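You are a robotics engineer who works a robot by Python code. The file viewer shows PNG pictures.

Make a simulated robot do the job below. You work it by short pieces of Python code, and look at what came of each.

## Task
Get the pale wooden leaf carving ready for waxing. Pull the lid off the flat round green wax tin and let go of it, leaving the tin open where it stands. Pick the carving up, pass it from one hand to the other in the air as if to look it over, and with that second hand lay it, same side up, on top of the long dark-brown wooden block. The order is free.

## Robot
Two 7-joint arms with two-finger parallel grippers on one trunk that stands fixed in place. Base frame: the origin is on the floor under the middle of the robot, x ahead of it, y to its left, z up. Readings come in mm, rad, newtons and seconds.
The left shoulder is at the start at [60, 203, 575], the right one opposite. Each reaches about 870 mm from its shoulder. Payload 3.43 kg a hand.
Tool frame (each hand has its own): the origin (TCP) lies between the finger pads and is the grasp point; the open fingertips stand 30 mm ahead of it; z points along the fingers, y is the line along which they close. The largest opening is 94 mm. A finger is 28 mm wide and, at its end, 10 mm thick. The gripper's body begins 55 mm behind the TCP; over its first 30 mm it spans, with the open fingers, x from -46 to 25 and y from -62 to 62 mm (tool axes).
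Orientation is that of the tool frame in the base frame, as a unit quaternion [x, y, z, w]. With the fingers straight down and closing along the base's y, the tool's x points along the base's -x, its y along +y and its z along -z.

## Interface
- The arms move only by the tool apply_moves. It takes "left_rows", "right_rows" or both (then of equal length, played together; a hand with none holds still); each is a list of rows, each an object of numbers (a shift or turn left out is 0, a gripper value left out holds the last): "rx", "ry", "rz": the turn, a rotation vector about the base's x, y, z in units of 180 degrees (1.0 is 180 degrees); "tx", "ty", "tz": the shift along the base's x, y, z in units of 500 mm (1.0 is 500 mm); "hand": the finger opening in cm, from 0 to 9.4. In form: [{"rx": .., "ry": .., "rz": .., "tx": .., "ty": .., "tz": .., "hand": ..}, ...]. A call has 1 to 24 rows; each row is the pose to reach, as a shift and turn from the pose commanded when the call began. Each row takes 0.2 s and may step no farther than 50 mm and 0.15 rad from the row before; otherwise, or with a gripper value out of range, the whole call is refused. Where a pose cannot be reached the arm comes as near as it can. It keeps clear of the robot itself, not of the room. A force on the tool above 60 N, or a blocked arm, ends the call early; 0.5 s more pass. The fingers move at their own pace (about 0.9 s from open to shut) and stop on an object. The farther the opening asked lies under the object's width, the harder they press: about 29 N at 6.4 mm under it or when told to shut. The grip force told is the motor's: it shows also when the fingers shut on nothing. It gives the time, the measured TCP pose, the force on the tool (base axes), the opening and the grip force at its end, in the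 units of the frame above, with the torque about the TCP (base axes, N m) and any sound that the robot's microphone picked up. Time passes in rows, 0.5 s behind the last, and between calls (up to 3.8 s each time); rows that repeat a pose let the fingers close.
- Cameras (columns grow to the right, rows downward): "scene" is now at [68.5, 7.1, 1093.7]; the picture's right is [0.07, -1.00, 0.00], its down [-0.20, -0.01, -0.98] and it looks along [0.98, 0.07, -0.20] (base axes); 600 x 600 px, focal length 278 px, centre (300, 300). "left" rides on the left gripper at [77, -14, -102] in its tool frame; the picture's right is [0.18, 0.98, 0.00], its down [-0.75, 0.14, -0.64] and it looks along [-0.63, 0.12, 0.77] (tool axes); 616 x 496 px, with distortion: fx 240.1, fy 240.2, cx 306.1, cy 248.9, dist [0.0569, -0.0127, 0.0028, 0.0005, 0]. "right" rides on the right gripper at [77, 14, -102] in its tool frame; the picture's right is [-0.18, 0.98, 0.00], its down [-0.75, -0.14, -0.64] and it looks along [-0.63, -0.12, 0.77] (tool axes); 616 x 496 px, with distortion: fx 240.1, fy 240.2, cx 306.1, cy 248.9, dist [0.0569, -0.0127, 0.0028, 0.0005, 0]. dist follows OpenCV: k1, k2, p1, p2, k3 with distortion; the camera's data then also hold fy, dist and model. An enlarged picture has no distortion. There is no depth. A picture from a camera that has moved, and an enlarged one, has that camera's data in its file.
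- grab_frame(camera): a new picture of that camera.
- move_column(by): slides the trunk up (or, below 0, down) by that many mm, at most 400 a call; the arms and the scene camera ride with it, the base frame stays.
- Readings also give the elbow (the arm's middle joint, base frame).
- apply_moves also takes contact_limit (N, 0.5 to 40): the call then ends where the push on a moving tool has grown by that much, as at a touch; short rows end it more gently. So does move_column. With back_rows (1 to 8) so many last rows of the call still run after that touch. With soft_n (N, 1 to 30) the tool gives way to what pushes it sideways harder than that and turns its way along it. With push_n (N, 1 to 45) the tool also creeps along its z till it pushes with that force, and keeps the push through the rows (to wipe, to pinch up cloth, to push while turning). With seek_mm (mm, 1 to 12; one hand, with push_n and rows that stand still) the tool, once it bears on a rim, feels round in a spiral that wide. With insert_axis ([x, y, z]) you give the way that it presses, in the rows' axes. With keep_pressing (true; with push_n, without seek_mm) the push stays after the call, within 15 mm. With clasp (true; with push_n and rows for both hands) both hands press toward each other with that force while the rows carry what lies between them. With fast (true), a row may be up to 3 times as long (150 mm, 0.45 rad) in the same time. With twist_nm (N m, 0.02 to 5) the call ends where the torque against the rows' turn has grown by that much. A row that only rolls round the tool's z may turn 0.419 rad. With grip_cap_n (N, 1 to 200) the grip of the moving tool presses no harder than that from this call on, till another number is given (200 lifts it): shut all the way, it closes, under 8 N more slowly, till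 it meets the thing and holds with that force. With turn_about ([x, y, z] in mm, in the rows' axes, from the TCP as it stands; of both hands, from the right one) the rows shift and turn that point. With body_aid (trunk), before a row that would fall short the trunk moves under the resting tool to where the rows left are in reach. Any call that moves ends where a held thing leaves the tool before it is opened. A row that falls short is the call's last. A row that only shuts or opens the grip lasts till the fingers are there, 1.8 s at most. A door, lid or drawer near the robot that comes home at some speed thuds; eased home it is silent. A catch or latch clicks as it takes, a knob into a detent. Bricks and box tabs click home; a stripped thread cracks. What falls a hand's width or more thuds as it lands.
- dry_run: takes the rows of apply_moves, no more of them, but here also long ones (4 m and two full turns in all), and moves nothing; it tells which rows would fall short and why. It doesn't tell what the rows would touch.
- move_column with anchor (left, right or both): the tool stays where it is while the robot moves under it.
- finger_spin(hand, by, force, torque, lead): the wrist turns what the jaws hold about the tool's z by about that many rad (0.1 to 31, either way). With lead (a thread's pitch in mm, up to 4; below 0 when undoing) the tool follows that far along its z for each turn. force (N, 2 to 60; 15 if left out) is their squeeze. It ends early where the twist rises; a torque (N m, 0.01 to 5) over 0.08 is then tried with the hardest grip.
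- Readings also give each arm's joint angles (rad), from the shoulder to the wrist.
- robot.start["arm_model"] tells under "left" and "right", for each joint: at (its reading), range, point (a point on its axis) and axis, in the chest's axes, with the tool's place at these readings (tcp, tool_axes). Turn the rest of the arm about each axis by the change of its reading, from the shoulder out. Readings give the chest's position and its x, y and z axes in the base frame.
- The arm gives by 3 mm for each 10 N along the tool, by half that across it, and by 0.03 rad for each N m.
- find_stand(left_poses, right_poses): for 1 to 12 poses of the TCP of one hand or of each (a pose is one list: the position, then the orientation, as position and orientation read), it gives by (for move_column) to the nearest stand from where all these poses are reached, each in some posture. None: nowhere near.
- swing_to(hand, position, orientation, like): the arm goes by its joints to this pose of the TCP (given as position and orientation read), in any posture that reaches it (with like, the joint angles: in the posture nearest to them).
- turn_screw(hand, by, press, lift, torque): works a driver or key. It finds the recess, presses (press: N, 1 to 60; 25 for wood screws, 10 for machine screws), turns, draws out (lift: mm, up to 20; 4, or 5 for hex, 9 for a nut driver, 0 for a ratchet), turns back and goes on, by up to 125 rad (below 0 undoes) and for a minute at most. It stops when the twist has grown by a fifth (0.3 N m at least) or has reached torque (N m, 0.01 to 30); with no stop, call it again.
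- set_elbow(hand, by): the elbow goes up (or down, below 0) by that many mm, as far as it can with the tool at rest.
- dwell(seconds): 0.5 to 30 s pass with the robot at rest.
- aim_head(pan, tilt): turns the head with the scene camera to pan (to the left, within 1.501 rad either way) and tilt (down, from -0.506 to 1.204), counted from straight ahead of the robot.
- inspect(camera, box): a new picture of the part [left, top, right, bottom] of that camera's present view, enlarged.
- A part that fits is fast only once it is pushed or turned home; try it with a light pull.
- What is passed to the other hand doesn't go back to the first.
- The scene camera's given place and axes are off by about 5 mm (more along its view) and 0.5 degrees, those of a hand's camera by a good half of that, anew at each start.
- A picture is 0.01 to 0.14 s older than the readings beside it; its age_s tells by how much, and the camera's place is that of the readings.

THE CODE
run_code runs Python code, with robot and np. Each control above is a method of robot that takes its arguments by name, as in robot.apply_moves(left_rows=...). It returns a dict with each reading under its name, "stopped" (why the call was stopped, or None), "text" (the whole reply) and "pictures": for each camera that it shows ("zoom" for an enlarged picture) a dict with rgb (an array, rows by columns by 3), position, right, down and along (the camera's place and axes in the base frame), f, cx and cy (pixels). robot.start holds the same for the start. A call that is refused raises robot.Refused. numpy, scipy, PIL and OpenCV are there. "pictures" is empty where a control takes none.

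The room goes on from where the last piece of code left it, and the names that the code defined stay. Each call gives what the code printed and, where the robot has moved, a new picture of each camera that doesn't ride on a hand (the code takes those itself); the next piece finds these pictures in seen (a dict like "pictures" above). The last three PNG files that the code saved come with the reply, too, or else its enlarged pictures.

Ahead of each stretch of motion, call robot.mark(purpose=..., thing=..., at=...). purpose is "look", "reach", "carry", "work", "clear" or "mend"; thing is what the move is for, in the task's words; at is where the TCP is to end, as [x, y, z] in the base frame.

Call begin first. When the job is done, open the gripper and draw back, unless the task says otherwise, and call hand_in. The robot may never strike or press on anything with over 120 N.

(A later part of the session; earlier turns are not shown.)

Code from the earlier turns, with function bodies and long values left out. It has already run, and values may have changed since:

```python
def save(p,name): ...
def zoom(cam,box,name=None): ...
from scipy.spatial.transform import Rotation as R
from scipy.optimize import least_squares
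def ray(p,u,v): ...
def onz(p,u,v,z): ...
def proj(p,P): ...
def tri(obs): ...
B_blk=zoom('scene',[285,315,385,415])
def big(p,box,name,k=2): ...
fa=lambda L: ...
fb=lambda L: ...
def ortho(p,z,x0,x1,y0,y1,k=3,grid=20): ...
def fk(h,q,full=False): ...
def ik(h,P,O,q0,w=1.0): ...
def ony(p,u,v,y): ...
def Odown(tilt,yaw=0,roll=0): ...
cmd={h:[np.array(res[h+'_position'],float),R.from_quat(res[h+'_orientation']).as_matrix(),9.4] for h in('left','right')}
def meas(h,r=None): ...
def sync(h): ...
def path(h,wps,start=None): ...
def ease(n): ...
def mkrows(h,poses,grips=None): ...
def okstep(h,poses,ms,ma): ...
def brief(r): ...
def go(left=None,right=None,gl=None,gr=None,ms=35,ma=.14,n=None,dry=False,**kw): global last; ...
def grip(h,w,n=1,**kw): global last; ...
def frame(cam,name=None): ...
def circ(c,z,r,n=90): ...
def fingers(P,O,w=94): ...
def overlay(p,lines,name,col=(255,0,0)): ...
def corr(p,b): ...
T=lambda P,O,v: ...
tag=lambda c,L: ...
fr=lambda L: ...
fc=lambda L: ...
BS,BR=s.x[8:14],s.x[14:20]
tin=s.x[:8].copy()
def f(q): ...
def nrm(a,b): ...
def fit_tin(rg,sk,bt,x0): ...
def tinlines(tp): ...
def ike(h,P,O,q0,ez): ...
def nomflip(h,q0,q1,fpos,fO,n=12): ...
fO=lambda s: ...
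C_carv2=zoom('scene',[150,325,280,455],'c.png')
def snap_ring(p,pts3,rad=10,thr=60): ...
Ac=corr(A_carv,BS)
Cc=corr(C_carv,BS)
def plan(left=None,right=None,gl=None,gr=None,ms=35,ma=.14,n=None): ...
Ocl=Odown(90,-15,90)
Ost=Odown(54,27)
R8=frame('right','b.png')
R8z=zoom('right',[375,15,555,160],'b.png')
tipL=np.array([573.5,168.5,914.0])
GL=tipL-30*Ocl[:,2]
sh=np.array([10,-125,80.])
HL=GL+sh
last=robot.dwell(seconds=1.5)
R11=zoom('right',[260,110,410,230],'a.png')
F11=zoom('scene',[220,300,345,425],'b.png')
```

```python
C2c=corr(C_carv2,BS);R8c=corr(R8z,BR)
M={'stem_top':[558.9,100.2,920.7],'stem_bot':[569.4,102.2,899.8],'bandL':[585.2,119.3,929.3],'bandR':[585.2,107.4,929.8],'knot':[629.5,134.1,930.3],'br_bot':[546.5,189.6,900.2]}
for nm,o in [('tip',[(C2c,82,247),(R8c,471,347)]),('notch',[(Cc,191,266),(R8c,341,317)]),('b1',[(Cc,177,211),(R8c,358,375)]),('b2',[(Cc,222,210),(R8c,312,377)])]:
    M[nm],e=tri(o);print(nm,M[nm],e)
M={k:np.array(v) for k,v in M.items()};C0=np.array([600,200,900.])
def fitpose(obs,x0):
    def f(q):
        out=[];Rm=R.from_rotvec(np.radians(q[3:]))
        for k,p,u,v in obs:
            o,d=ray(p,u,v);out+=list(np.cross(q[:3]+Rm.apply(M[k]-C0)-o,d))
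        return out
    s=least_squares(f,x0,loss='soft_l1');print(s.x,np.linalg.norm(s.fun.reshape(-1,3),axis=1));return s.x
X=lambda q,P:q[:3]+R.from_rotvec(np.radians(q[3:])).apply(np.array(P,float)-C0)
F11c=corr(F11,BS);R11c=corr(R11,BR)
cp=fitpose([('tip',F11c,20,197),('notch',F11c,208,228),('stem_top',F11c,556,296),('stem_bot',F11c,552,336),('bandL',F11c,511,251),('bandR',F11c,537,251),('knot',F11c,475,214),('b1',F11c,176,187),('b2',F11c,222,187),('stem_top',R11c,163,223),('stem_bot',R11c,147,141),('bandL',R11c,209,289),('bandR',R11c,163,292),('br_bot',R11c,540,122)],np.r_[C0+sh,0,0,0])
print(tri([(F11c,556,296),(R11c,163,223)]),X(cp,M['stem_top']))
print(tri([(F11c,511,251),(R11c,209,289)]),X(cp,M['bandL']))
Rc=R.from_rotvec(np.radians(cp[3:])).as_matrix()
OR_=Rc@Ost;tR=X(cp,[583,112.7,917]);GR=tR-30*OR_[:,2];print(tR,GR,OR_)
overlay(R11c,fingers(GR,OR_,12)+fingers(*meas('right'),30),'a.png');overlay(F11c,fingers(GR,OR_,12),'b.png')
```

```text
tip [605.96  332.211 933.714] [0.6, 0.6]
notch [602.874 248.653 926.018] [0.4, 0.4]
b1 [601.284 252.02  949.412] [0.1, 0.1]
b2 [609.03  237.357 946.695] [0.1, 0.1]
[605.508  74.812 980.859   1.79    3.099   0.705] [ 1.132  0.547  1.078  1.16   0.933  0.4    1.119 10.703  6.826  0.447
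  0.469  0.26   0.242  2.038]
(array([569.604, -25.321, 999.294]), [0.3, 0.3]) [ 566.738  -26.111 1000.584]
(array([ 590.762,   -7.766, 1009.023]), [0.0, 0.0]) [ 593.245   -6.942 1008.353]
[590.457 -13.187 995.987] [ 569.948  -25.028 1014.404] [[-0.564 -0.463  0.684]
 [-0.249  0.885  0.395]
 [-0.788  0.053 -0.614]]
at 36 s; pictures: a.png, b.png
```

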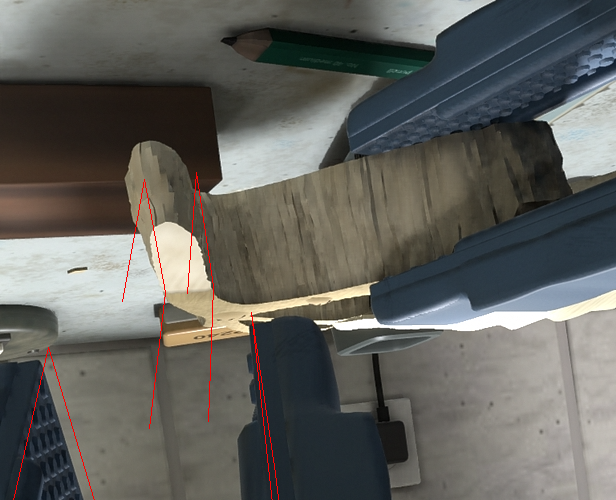

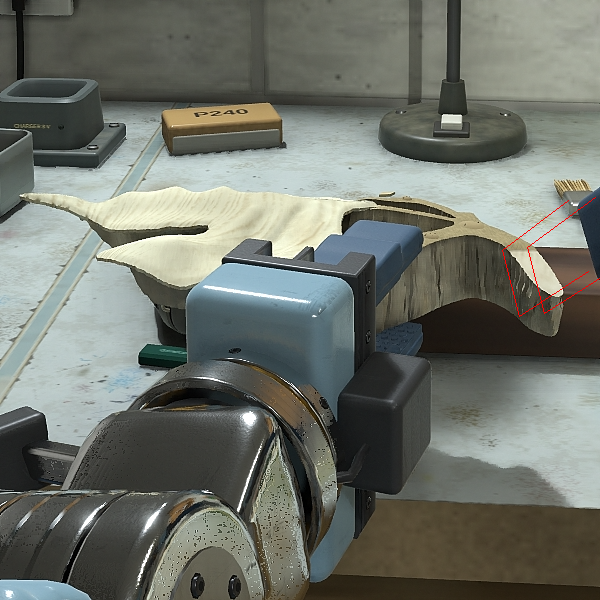

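```python
cp=fitpose([('tip',F11c,20,197),('notch',F11c,208,228),('stem_top',F11c,556,296),('stem_bot',F11c,552,336),('bandL',F11c,511,251),('bandR',F11c,537,251),('knot',F11c,475,214),('stem_top',R11c,163,223),('stem_bot',R11c,147,141),('bandL',R11c,209,289),('bandR',R11c,163,292),('br_bot',R11c,540,122)],cp)
Rc=R.from_rotvec(np.radians(cp[3:])).as_matrix()
OR_=Rc@Ost;tR=X(cp,[585,113.5,917]);GR=tR-30*OR_[:,2];print(tR,GR)
offR=np.array([1.0,1.0,-.5])
robot.mark(purpose='reach',thing='pale wooden leaf carving',at=GR.tolist())
go(right=[(GR+offR-OR_[:,2]*38,OR_),(GR+offR,OR_)],ms=17)
R12=zoom('right',[215,110,425,280],'a.png');F12=zoom('scene',[280,305,380,405],'b.png')
```

```text
[605.782  74.528 981.157   2.007   3.396   0.38 ] [0.394 0.411 1.234 1.031 0.67  0.689 0.613 0.432 0.483 0.508 0.487 1.464]
[592.3   -12.624 995.959] [ 571.821  -24.415 1014.441]
t 38.2 stopped None
  left [552.9  50.1 996.6] err [-1.6 -1.2  2.6] 0.001 F [-0.4, -0.6, -1.5] M [-0.01, 0.05, -0.01] w 30.5 g 28.9 q [1.196, -0.34, 1.536, 1.944, 0.225, -0.255, -1.778]
  right [ 570.9  -25.1 1014.3] err [-1.9 -1.7  0.4] 0.002 F [0.4, -0.3, -1.3] M [0.01, 0.0, -0.01] w 30.2 g 0.0 q [-0.913, 0.307, -0.464, 1.187, -0.089, 0.929, -0.044]
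  > right joints allow a turn about the tool's z of: [3.491, -3.142]
  chest [1.6, 0.3, 695.2]
at 38 s; pictures: scene, a.png, b.png
```

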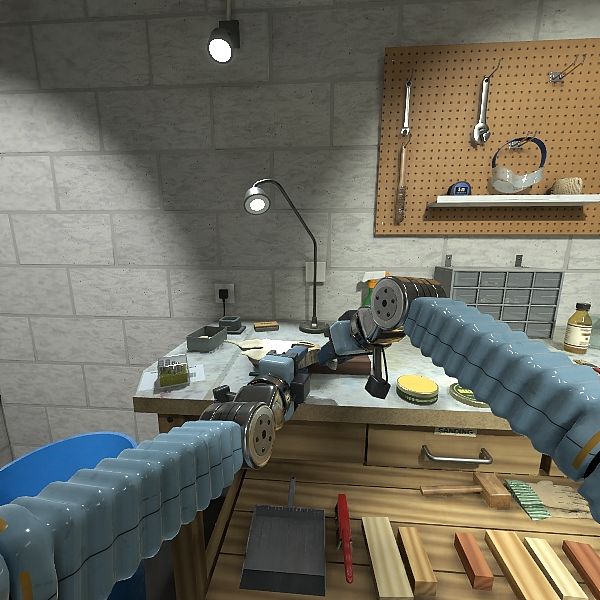

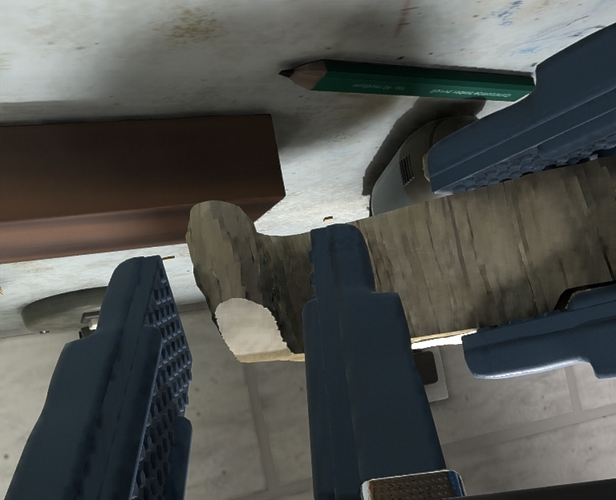

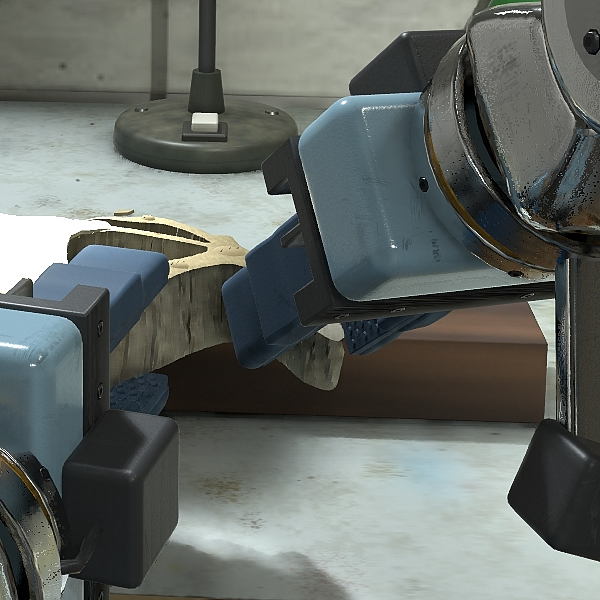

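```python
grip('right',0,grip_cap_n=200)
R13=zoom('right',[215,110,425,280],'a.png');F13=zoom('scene',[220,300,345,425],'b.png')
```

```text
t 38.9 stopped None
  left [554.9  50.5 997.5] err [ 0.4 -0.8  3.5] 0.005 F [2.2, -0.2, 2.4] M [0.23, 0.19, -0.11] w 30.5 g 29.4 q [1.203, -0.335, 1.543, 1.939, 0.218, -0.248, -1.782]
  right [ 571.7  -25.6 1013.8] err [-1.1 -2.2 -0.1] 0.016 F [-2.2, -0.4, -0.1] M [-0.43, -0.14, 0.3] w 13.1 g 29.1 q [-0.911, 0.309, -0.463, 1.183, -0.093, 0.935, -0.056]
  > right joints allow a turn about the tool's z of: [3.491, -3.142]
  chest [1.7, 0.3, 695.2]
at 39 s; pictures: scene, a.png, b.png
```

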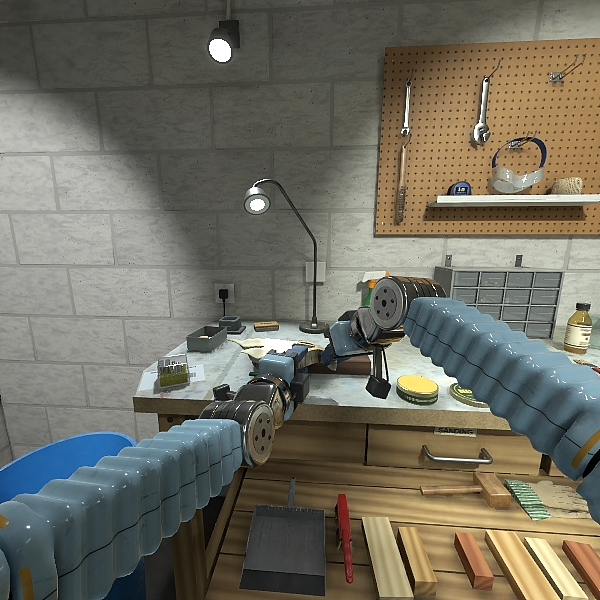

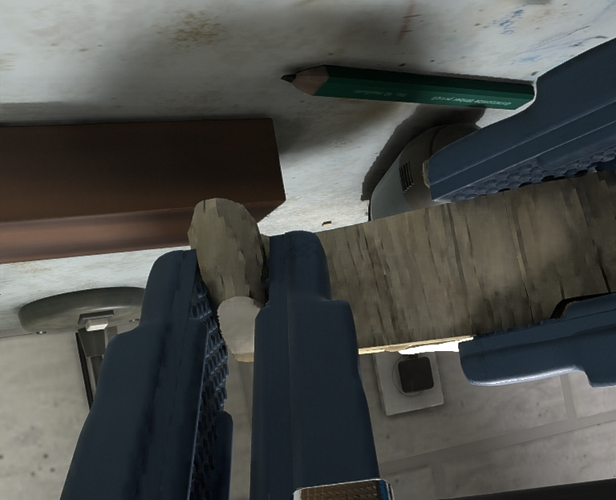

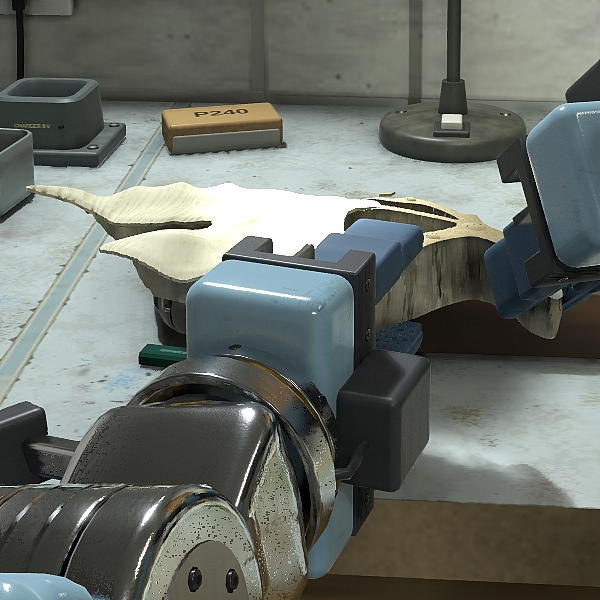

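```python
backL=np.array([445,150,1000.])
robot.mark(purpose='clear',thing='pale wooden leaf carving',at=backL.tolist())
grip('left',8.0)
R14=zoom('right',[240,110,560,290],'a.png');F14=zoom('scene',[220,290,345,415],'b.png');L14=zoom('left',[180,0,520,280],'c.png')
```

```text
t 39.9 stopped None
  left [553.2  51.5 995.6] err [-1.3  0.2  1.6] 0.002 F [0.5, 0.4, -0.5] M [-0.01, -0.03, 0.02] w 80.1 g 0.1 q [1.203, -0.339, 1.543, 1.944, 0.222, -0.258, -1.778]
  right [ 569.7  -23.8 1014.9] err [-3.1 -0.4  1. ] 0.005 F [-0.1, 0.3, 0.1] M [-0.16, 0.05, 0.01] w 11.3 g 29.0 q [-0.911, 0.311, -0.464, 1.182, -0.089, 0.935, -0.044]
  > left joints allow a turn about the tool's z of: [2.269, -5.585]
  chest [1.6, 0.3, 695.2]
at 40 s; pictures: scene, a.png, b.png, c.png
```

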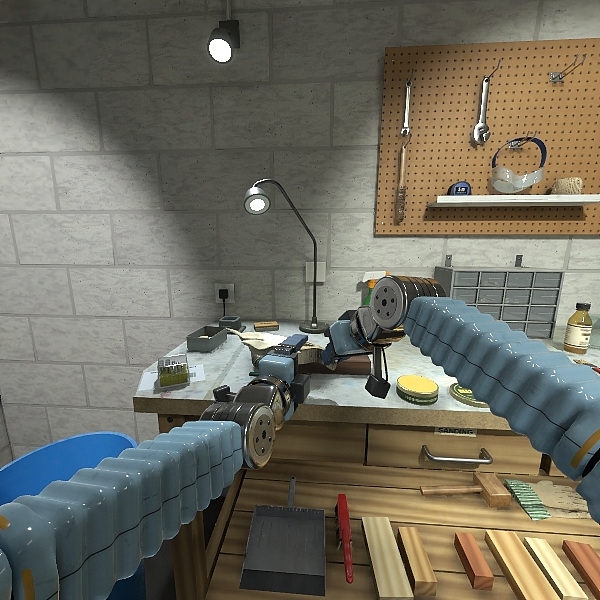

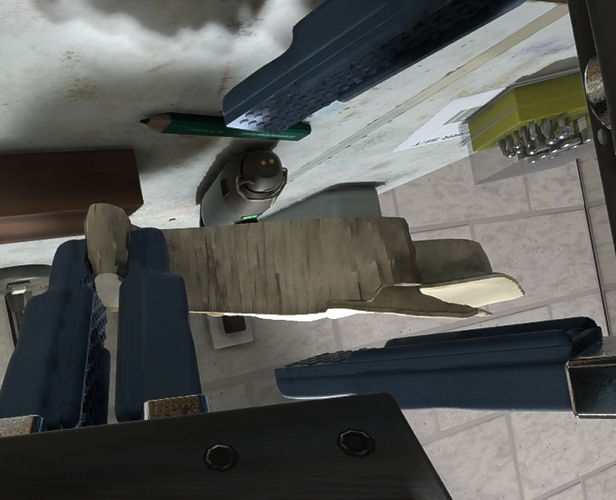

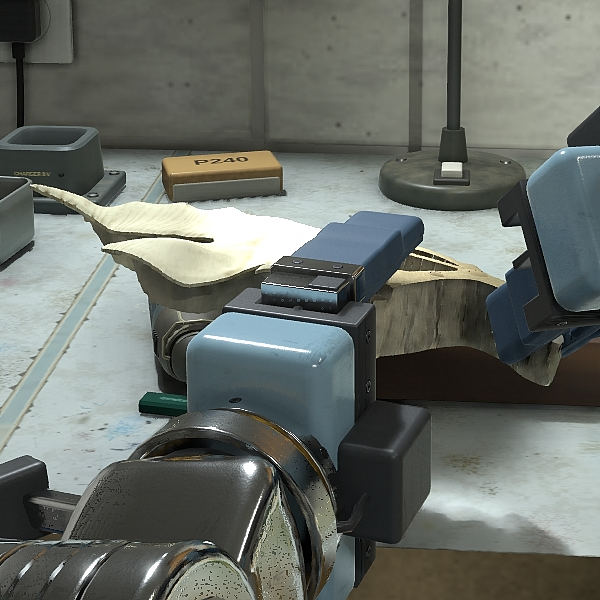

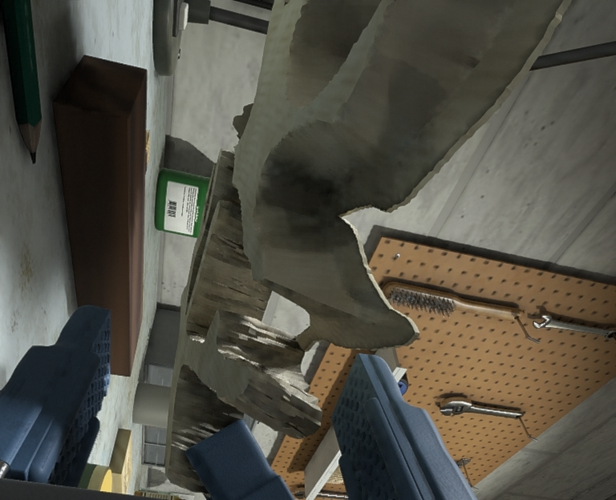

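```python
backL=np.array([440,125,965.])
robot.mark(purpose='clear',thing='pale wooden leaf carving',at=backL.tolist())
go(left=[(HL-Ocl[:,2]*58+[0,0,3],Ocl),(backL,Ocl)],ms=25)
R15=zoom('right',[240,110,560,290],'a.png');F15=zoom('scene',[220,290,345,415],'b.png');L15=zoom('left',[220,30,460,260],'c.png')
```

```text
t 42.1 stopped None
  left [438.9 125.2 967.2] err [-1.1  0.2  2.2] 0.005 F [0.1, 0.4, -0.3] M [-0.02, -0.03, -0.01] w 80.1 g 0.1 q [0.241, -0.487, 0.567, 2.334, 0.0, -0.255, -1.653]
  right [ 569.7  -23.6 1014.8] err [-3.1 -0.2  0.9] 0.007 F [0.9, -0.9, -0.2] M [-0.13, 0.05, -0.03] w 11.3 g 29.3 q [-0.911, 0.312, -0.464, 1.18, -0.087, 0.935, -0.045]
  > left joints allow a turn about the tool's z of: [2.618, -6.283]
  chest [1.3, 0.5, 695.2]
at 42 s; pictures: scene, a.png, b.png, c.png
```

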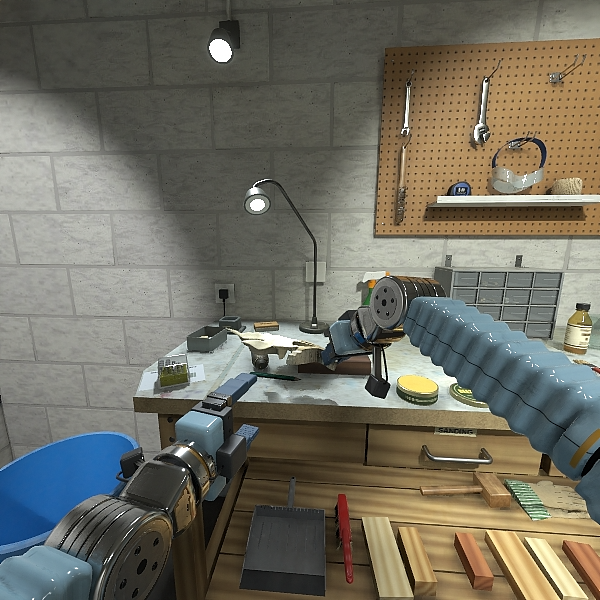

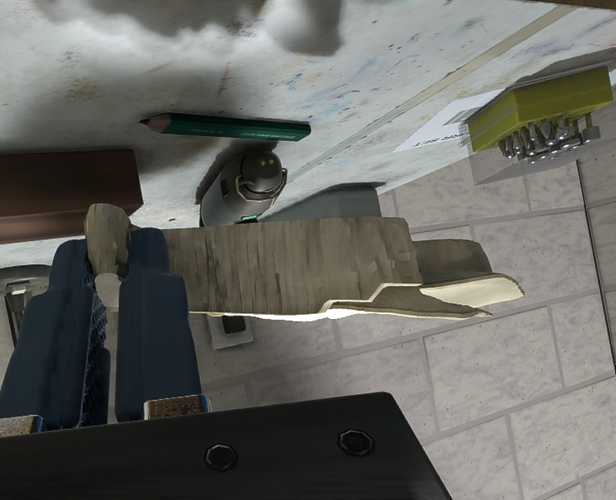

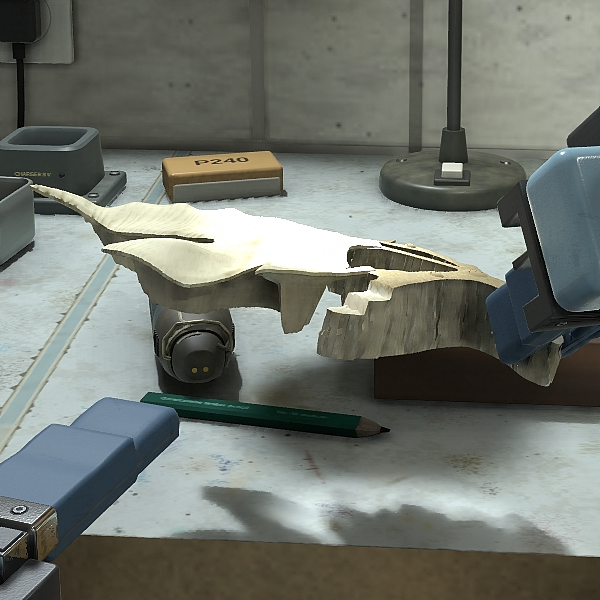

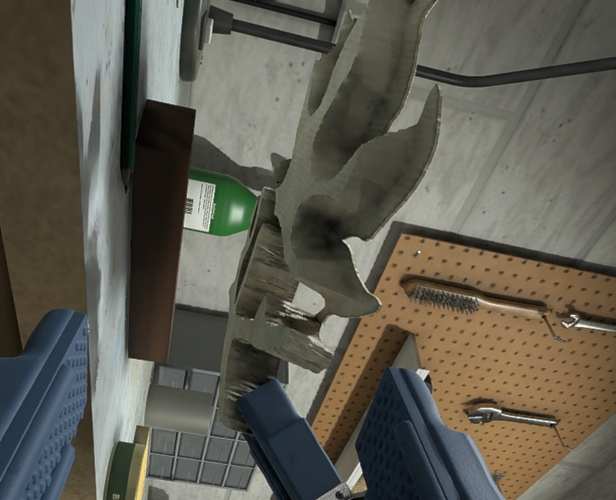

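```python
M.update({k:np.array(v) for k,v in {'br_topL':[538,190.7,921.6],'step1R':[540.4,178,921.4],'step2L':[549,184.3,926.9],'step2R':[551.7,168.5,926.7],'base':[569,208.5,900.]}.items()})
F15c=corr(F15,BS);R15c=corr(R15,BR)
cp2=fitpose([('tip',F15c,32,186),('notch',F15c,214,240),('br_topL',F15c,328,309),('br_bot',F15c,332,358),('step1R',F15c,360,314),('step2L',F15c,347,295),('step2R',F15c,390,299),('base',F15c,289,334),('stem_bot',F15c,547,386),
('stem_top',R15c,103,274),('stem_bot',R15c,98,204),('br_bot',R15c,398,217),('br_topL',R15c,421,284),('step1R',R15c,384,283),('step2R',R15c,333,299),
('br_topL',L15,333,360),('br_bot',L15,254,335),('base',L15,293,275)],cp)
PRh,ORh=meas('right')
def inmodel(p,q):
    Rm=R.from_rotvec(np.radians(q[3:])).inv();p=dict(p);p['position']=Rm.apply(p['position']-q[:3])+C0
    for k in('right','down','along'): p[k]=Rm.apply(p[k])
    return p
print('front lobe tip',tri([(Cc,54,317),(inmodel(F15c,cp2),103,249),(inmodel(L15,cp2),438,84)]))
print('lobe tip',tri([(Cc,196,342),(inmodel(F15c,cp2),256,271),(inmodel(L15,cp2),382,306)]))
L16=zoom('left',[260,0,420,130],'b.png')
ortho(inmodel(L15,cp2),900,510,690,70,350).save('a.png')
```

```text
[607.569  76.248 990.575   8.939   8.275  -0.287] [ 0.951  0.604  0.277  2.813  0.643  1.531  0.199  1.518  1.901  0.574
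  0.47   1.738  0.835  0.878  1.679  0.536 15.106  1.208]
front lobe tip (array([574.933, 290.367, 918.948]), [0.9, 1.0, 0.5])
lobe tip (array([542.158, 221.312, 930.041]), [0.4, 0.2, 0.3])
at 42 s; pictures: b.png, a.png
```

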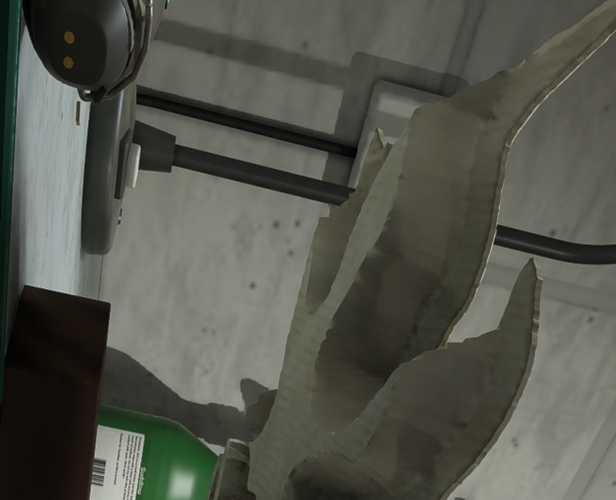

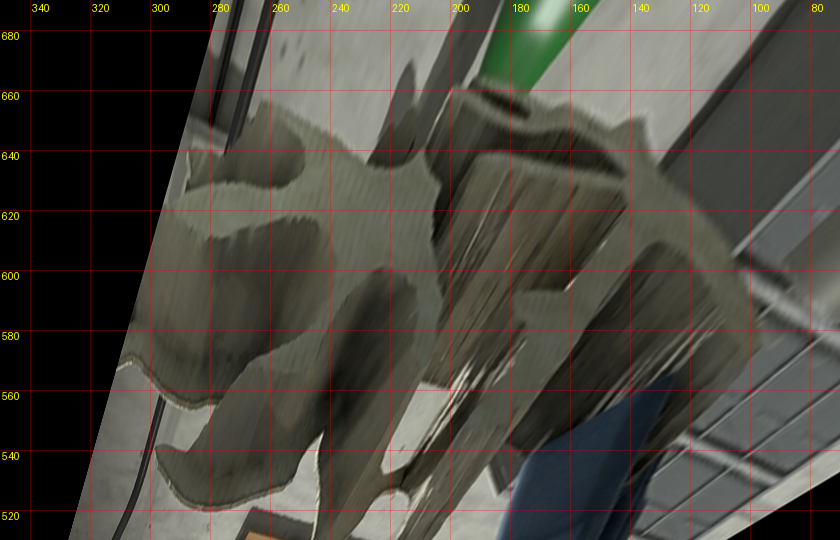

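```python
Bb=corr(B_blk,BS);R8f=corr(R8,BR)
print('fl_top',tri([(Bb,78,269),(L14,129,116),(R8f,313,152)]),'fr_top',tri([(Bb,518,283),(L14,128,376),(R8f,188,153)]))
print('bl_top',tri([(Bb,90,213),(L14,146,68)]),'fl_bot',tri([(Bb,78,347),(L14,54,97),(R8f,311,130)]),'fr_bot',tri([(Bb,514,362),(R8f,182,127)]))
cp2=fitpose([('tip',F15c,32,186),('br_topL',F15c,328,309),('step1R',F15c,360,314),('step2L',F15c,347,295),('step2R',F15c,390,299),('base',F15c,289,334),('stem_bot',F15c,547,386),
('stem_top',R15c,103,274),('stem_bot',R15c,98,204),('br_bot',R15c,398,217),('br_topL',R15c,421,284),('step1R',R15c,384,283),('step2R',R15c,333,299),
('br_topL',L15,333,360),('base',L15,293,275)],cp2)
Rc=R.from_rotvec(np.radians(cp2[3:]))
Pm=Rc.inv().apply(PRh-cp2[:3])+C0;Om=Rc.inv().as_matrix()@ORh
shP=np.array([154,-227.5,34.]);PP=Pm+shP
print(PP,Om,'cam',T(PP,Om,[77,14,-102]))
for s_ in(1,-1): print('corner',T(PP,Om,[14,s_*16,30]),T(PP,Om,[14,s_*25,30]))
print(ik('right',PP,Om,last['right_joint angles']),ik('right',PP+[0,0,14],Om,last['right_joint angles']))
WP=[(PP+[-60,22,30],Om),(PP+[0,0,9],Om)]
PS=go(right=WP,dry=True,ms=22)
for P,O in PS['right']:
    f_=lambda k:P+O@Om.T@(np.array(k)-Pm)
    print(P,'cam',T(P,O,[77,14,-102]),'back',f_([655,165,900]),f_([650,260,900]),'tip',f_(M['tip']))
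print('rotary top',tri([(Ac,437,97),(Cc,483,45)]),'rear',tri([(Ac,453,211),(Cc,498,174)]))
```

```text
fl_top (array([720.077,  59.994, 936.101]), [0.6, 1.3, 1.1]) fr_top (array([ 719.243, -118.935,  935.038]), [1.9, 0.3, 1.8])
bl_top (array([789.728,  59.715, 933.99 ]), [0.4, 0.4]) fl_bot (array([718.881,  60.817, 902.434]), [1.6, 1.3, 0.8]) fr_bot (array([ 707.14 , -118.224,  907.03 ]), [0.2, 0.2])
[607.468  76.111 990.642   9.008   8.437  -0.549] [1.192 0.141 0.531 1.601 0.301 1.499 1.788 0.72  0.679 1.532 0.705 0.645
 1.51  0.414 1.384]
[ 712.891 -123.022  967.735] [[-0.453 -0.456  0.766]
 [-0.375  0.877  0.3  ]
 [-0.809 -0.151 -0.568]] cam [ 593.486 -170.235  961.222]
corner [ 722.257 -105.226  936.952] [718.155 -97.332 935.59 ]
corner [ 736.843 -133.294  941.796] [ 740.945 -141.188  943.158]
(array([-0.456,  0.565, -0.335,  0.864,  0.092,  0.858, -0.499]), np.float64(0.0073380664572206)) (array([-0.45 ,  0.591, -0.334,  0.774,  0.093,  0.922, -0.491]), np.float64(0.009532417368492559))
11 rows: every row is in reach
[ 577.465  -30.32  1013.57 ] cam [ 457.569  -76.685 1015.674] back [669.319  34.889 976.849] [665.653 128.876 991.093] tip [ 627.245  195.275 1040.149]
[ 587.164  -43.497 1012.394] cam [ 467.283  -89.948 1012.466] back [680.045  20.576 976.261] [675.904 114.985 987.203] tip [ 636.004  182.945 1032.81 ]
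[ 600.005  -58.707 1010.211] cam [ 480.216 -105.339 1007.997] back [694.025   4.11  974.825] [689.466  98.86  982.01 ] tip [ 648.008  168.436 1023.616]
[ 613.565  -72.419 1007.378] cam [ 493.911 -119.268 1003.266] back [708.516 -10.626 972.681] [703.706  84.298 976.713] tip [ 661.051  155.104 1014.892]
[ 627.759  -84.528 1004.049] cam [ 508.24  -131.578  998.529] back [723.392 -23.484 969.904] [718.453  71.505 971.577] tip [ 674.968  143.155 1007.154]
[ 642.502  -94.928 1000.376] cam [ 523.077 -142.112  994.035] back [738.529 -34.316 966.568] [733.538  60.684 966.859] tip [ 689.592  132.8   1000.898]
[ 657.753 -103.569  996.433] cam [ 538.348 -150.782  989.92 ] back [753.862 -43.047 962.698] [748.862  51.953 962.698] tip [704.822 124.164 996.411]
[ 674.007 -111.065  991.327] cam [ 554.602 -158.278  984.814] back [770.116 -50.543 957.592] [765.116  44.457 957.592] tip [721.076 116.668 991.306]
[ 691.244 -117.391  985.096] cam [ 571.839 -164.604  978.583] back [787.352 -56.869 951.361] [782.352  38.131 951.361] tip [738.313 110.342 985.075]
[ 705.582 -121.411  979.588] cam [ 586.177 -168.624  973.075] back [801.69  -60.889 945.853] [796.69   34.111 945.853] tip [752.65  106.322 979.567]
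[ 712.891 -123.022  976.735] cam [ 593.486 -170.235  970.222] back [809.  -62.5 943. ] [804.   32.5 943. ] tip [759.96  104.711 976.714]
rotary top (array([797.219, 175.178, 948.522]), [0.2, 0.2]) rear (array([706.193, 148.931, 920.368]), [0.1, 0.1])
at 42 s; pictures: scene
```

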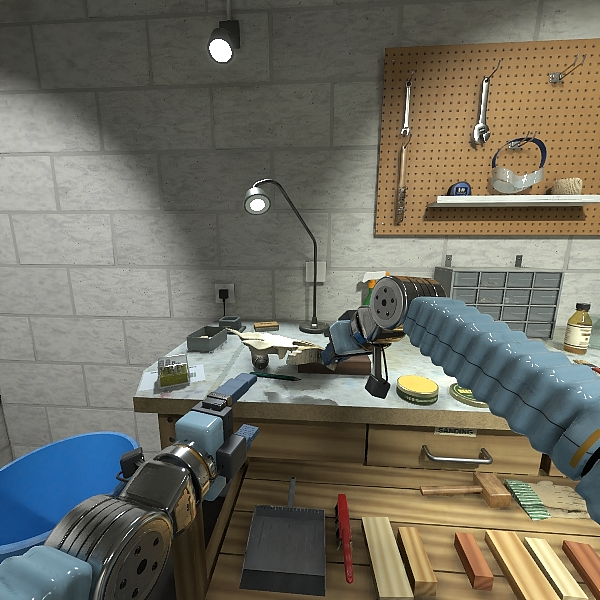

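```python
offR=np.array([1.0,.8,-.7])
robot.mark(purpose='carry',thing='pale wooden leaf carving onto the dark-brown block',at=PP.tolist())
go(right=[(PP+[-60,22,31],Om),(PP+offR+[0,0,10],Om)],ms=22)
R17=zoom('right',[200,90,560,300],'a.png');F17=zoom('scene',[270,300,390,420],'b.png');L17=zoom('left',[240,20,380,190],'c.png')
```

```text
t 45.3 stopped None
  left [439.  125.  967.2] err [-1.   0.   2.2] 0.003 F [0.5, -0.9, 0.4] M [0.0, 0.01, 0.01] w 80.1 g 0.0 q [0.243, -0.487, 0.569, 2.334, 0.002, -0.255, -1.653]
  right [ 711.9 -123.8  978.7] err [-2.  -1.6  1.7] 0.005 F [-1.7, 0.6, -0.1] M [-0.12, 0.02, 0.0] w 11.3 g 28.9 q [-0.468, 0.581, -0.363, 0.796, 0.108, 0.913, -0.499]
  > right joints allow a turn about the tool's z of: [3.665, -2.618]
  chest [1.6, 0.4, 695.2]
at 45 s; pictures: scene, a.png, b.png, c.png
```

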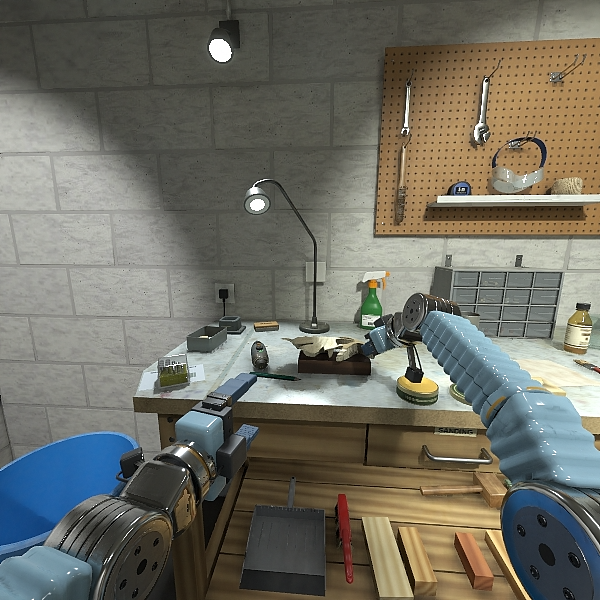

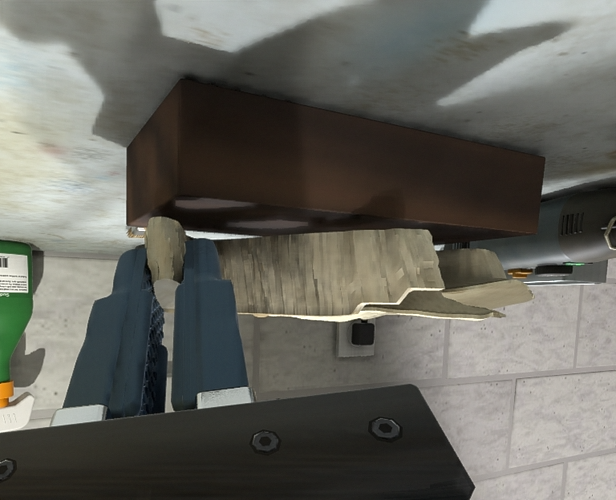

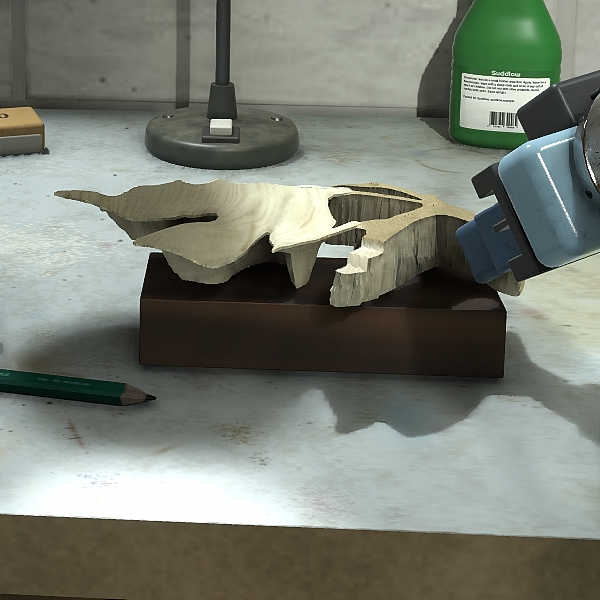

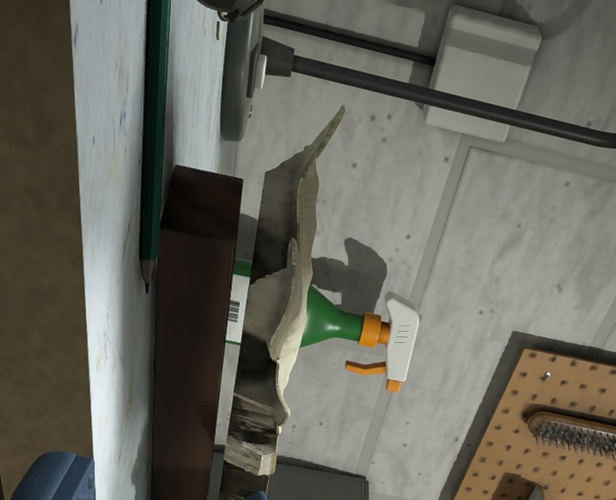

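```python
F17c=corr(F17,BS);R17c=corr(R17,BR)
for nm,o in [('fr_top',[(F17c,507,311),(R17c,180,195)]),('fl_top',[(F17c,140,299),(R17c,538,234),(L17,235,239)]),('fr_bot',[(F17c,504,377),(R17c,182,78)]),('br_top',[(Bb,490,224),(R17c,126,224)]),('bl_top',[(F17c,150,252),(L17,243,179)])]: print(nm,tri(o))
M['lobe']=np.array([542.2,221.3,930]);M['flobe']=np.array([574.9,290.4,918.9])
cp3=fitpose([('tip',F17c,55,193),('flobe',F17c,133,243),('lobe',F17c,272,250),('br_topL',F17c,336,270),('base',F17c,299,288),('stem_bot',F17c,515,296),('br_bot',F17c,340,307),
('stem_top',R17c,161,278),('stem_bot',R17c,157,216),('br_bot',R17c,423,229),('br_topL',R17c,444,288),('step1R',R17c,411,288),('step2R',R17c,365,302),('lobe',R17c,506,316),
('tip',L17,344,105),('flobe',L17,294,238),('lobe',L17,288,424)],np.r_[C0+shP+[0,0,10],0,0,0])
print('centre',X(cp3,[603,197,900]),'stem',X(cp3,[585,113,900]),'left',X(cp3,[620,285,900]))
```

```text
fr_top (array([ 717.026, -120.401,  937.382]), [0.5, 0.5])
fl_top (array([719.366,  60.489, 937.075]), [1.3, 0.6, 1.0])
fr_bot (array([ 716.307, -120.298,  903.129]), [0.4, 0.4])
br_top (array([ 787.935, -120.353,  934.334]), [0.1, 0.1])
bl_top (array([788.228,  59.549, 934.742]), [0.2, 0.2])
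[751.357 -26.123 943.485   0.389   1.135   1.212] [0.747 0.406 1.24  1.637 1.111 0.858 0.509 1.321 1.596 1.201 0.781 0.103
 1.184 3.454 4.09  1.362 4.854]
centre [754.419 -29.059 943.405] stem [ 738.198 -113.42   943.173] left [769.556  59.28  943.684]
at 45 s; pictures: none, as the robot has not moved
```

```python
tgt=cmd['right'][0]+[0,0,-12]
robot.mark(purpose='carry',thing='pale wooden leaf carving onto the dark-brown block',at=tgt.tolist())
go(right=[(tgt,Om)],ms=2.5,contact_limit=3)
R18=zoom('right',[200,90,560,300],'a.png');F18=zoom('scene',[270,300,390,420],'b.png');L18=zoom('left',[240,40,380,210],'c.png')
```

```text
t 47.3 stopped stopped in row 7 (right hand): the force on the tool changed by as much as was asked; the commanded pose now lies on the row's line, as far along as the tool got
  left [439.  125.1 967.2] err [-1.   0.1  2.2] 0.003 F [0.4, -1.6, 1.3] M [0.0, 0.01, 0.02] w 80.1 g 0.1 q [0.243, -0.487, 0.569, 2.334, 0.002, -0.255, -1.653]
  right [ 713.1 -122.4  970.4] err [-0.8 -0.2  5.4] 0.008 F [0.4, -0.1, 0.1] M [-0.07, 0.03, 0.0] w 11.3 g 29.2 q [-0.473, 0.565, -0.36, 0.853, 0.105, 0.866, -0.504]
  > right joints allow a turn about the tool's z of: [3.84, -2.793]
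  > stopped in row 7 (right hand): the force on the tool changed by as much as was asked; the commanded pose now lies on the row's line, as far along as the tool got
  chest [1.5, 0.4, 695.2]
at 47 s; pictures: scene, a.png, b.png, c.png
```

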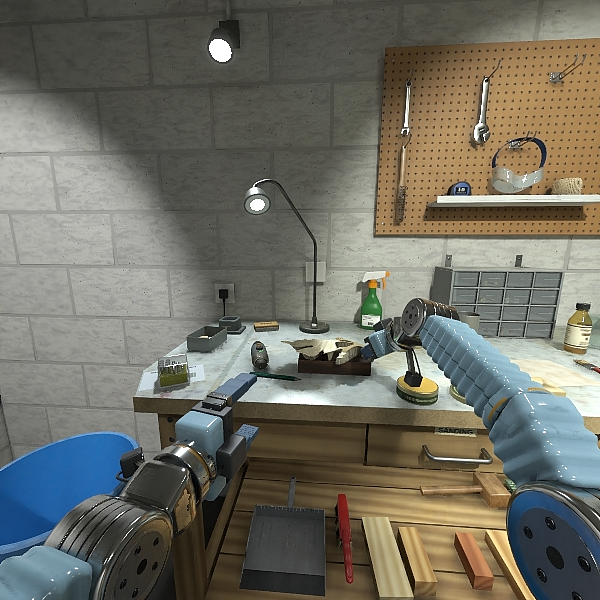

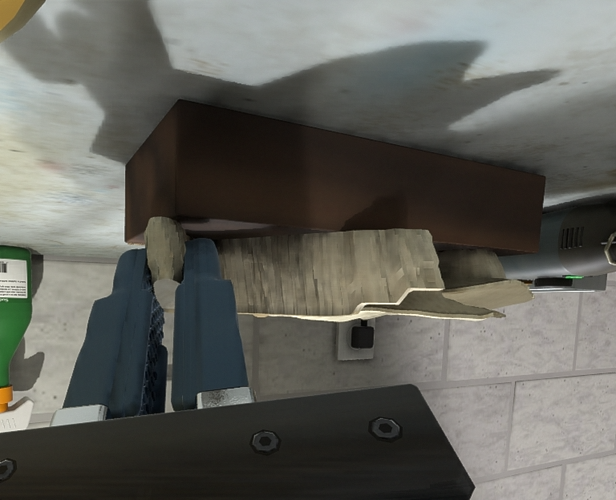

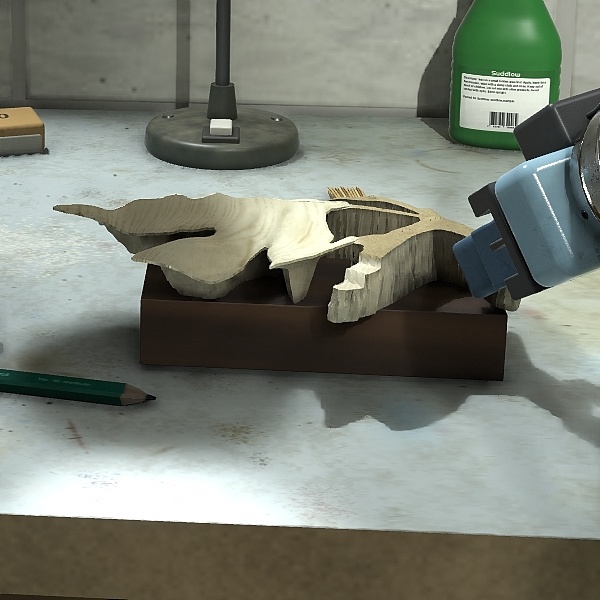

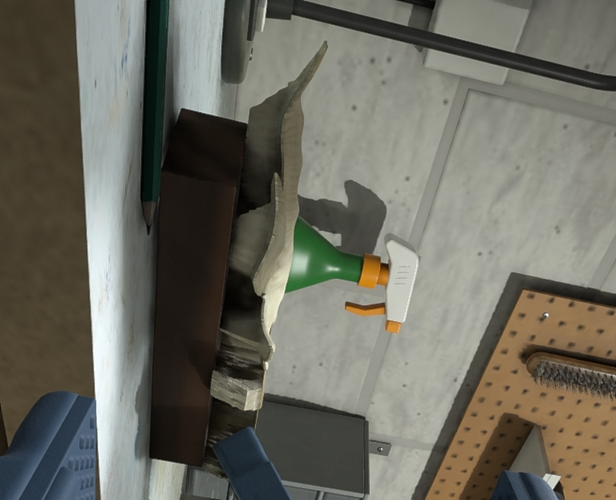

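```python
P0=cmd['right'][0].copy();O0=cmd['right'][1]
endR=np.array([545,-195,1060.])
robot.mark(purpose='clear',thing='pale wooden leaf carving',at=endR.tolist())
grip('right',3.2)
go(right=[(P0-O0[:,2]*22,O0),(P0-O0[:,2]*60,O0),(endR,O0)],ms=25)
R19=frame('right','a.png');F19=zoom('scene',[270,300,390,420],'b.png');F20=zoom('scene',[140,230,540,480],'c.png')
```

```text
t 47.9 stopped None
  left [439.  125.  967.2] err [-1.   0.   2.2] 0.003 F [-0.4, 0.1, -0.5] M [0.0, -0.01, -0.04] w 80.1 g 0.1 q [0.243, -0.487, 0.569, 2.334, 0.0, -0.255, -1.653]
  right [ 712.9 -123.4  969.2] err [-0.2 -1.  -1.2] 0.009 F [0.3, -0.6, -0.6] M [0.02, 0.01, 0.0] w 32.1 g 0.0 q [-0.468, 0.567, -0.356, 0.853, 0.11, 0.866, -0.503]
  > right joints allow a turn about the tool's z of: [3.84, -2.793]
  chest [1.6, 0.3, 695.2]
t 50.3 stopped None
  left [439.1 124.7 967.1] err [-0.9 -0.3  2.1] 0.003 F [0.8, -0.3, 0.4] M [-0.03, 0.03, 0.01] w 80.1 g 0.0 q [0.244, -0.485, 0.571, 2.334, 0.0, -0.255, -1.655]
  right [ 543.8 -194.6 1059.2] err [-1.2  0.4 -0.8] 0.009 F [1.2, 1.1, -0.1] M [0.01, 0.0, -0.03] w 32.1 g 0.1 q [-0.686, 0.054, -0.375, 1.215, -0.162, 1.011, -0.382]
  > right joints allow a turn about the tool's z of: [3.316, -2.618]
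  chest [1.1, 0.2, 695.2]
at 50 s; pictures: scene, a.png, b.png, c.png
```

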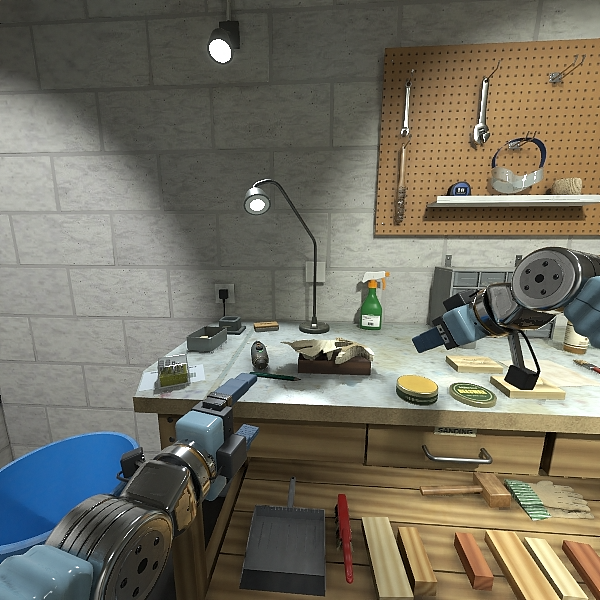

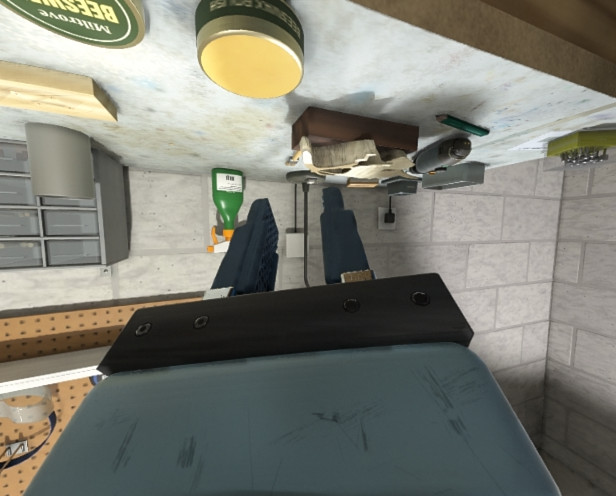

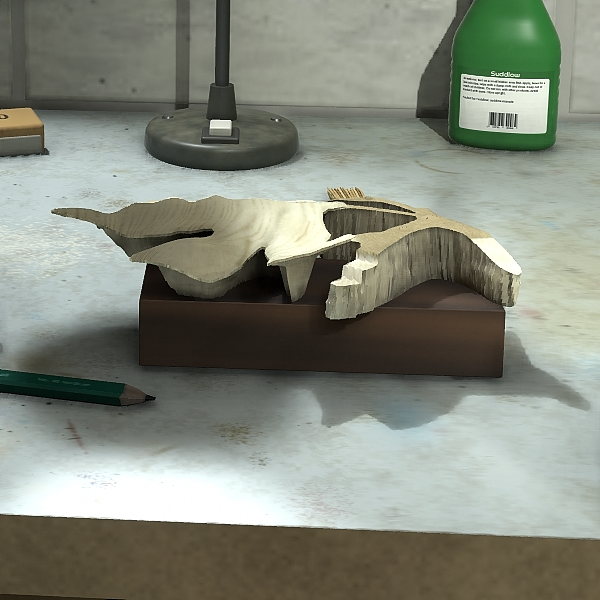

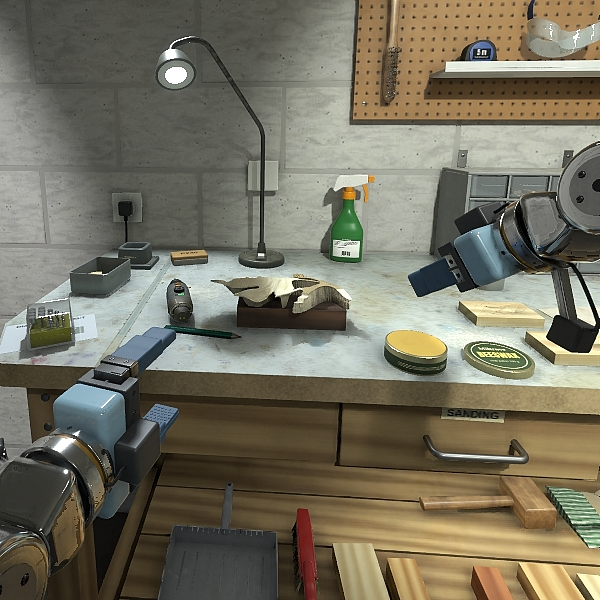

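```python
Z=zoom('scene',[365,340,465,440])
overlay(corr(Z,BS),[circ(tin[:2],tin[6],tin[7])],'a.png')
Z2=zoom('left',[240,40,380,210],'b.png')
```

```text
at 50 s; pictures: a.png, b.png
```

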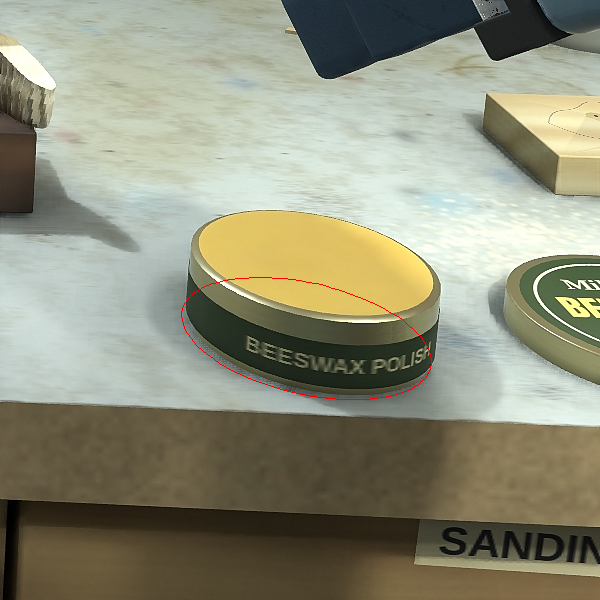

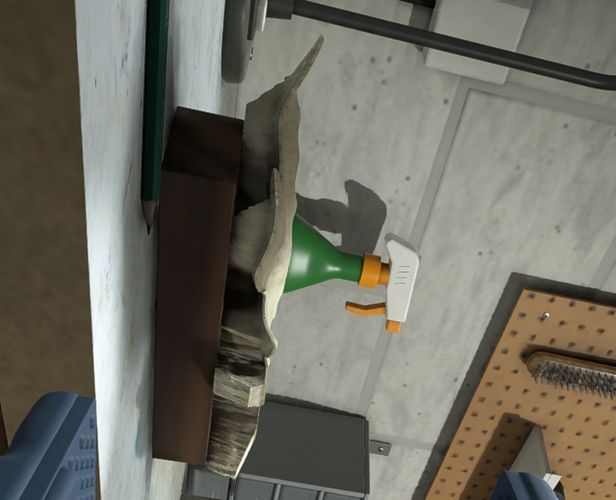

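Request:
hand_in()

```text
Handed in.
```

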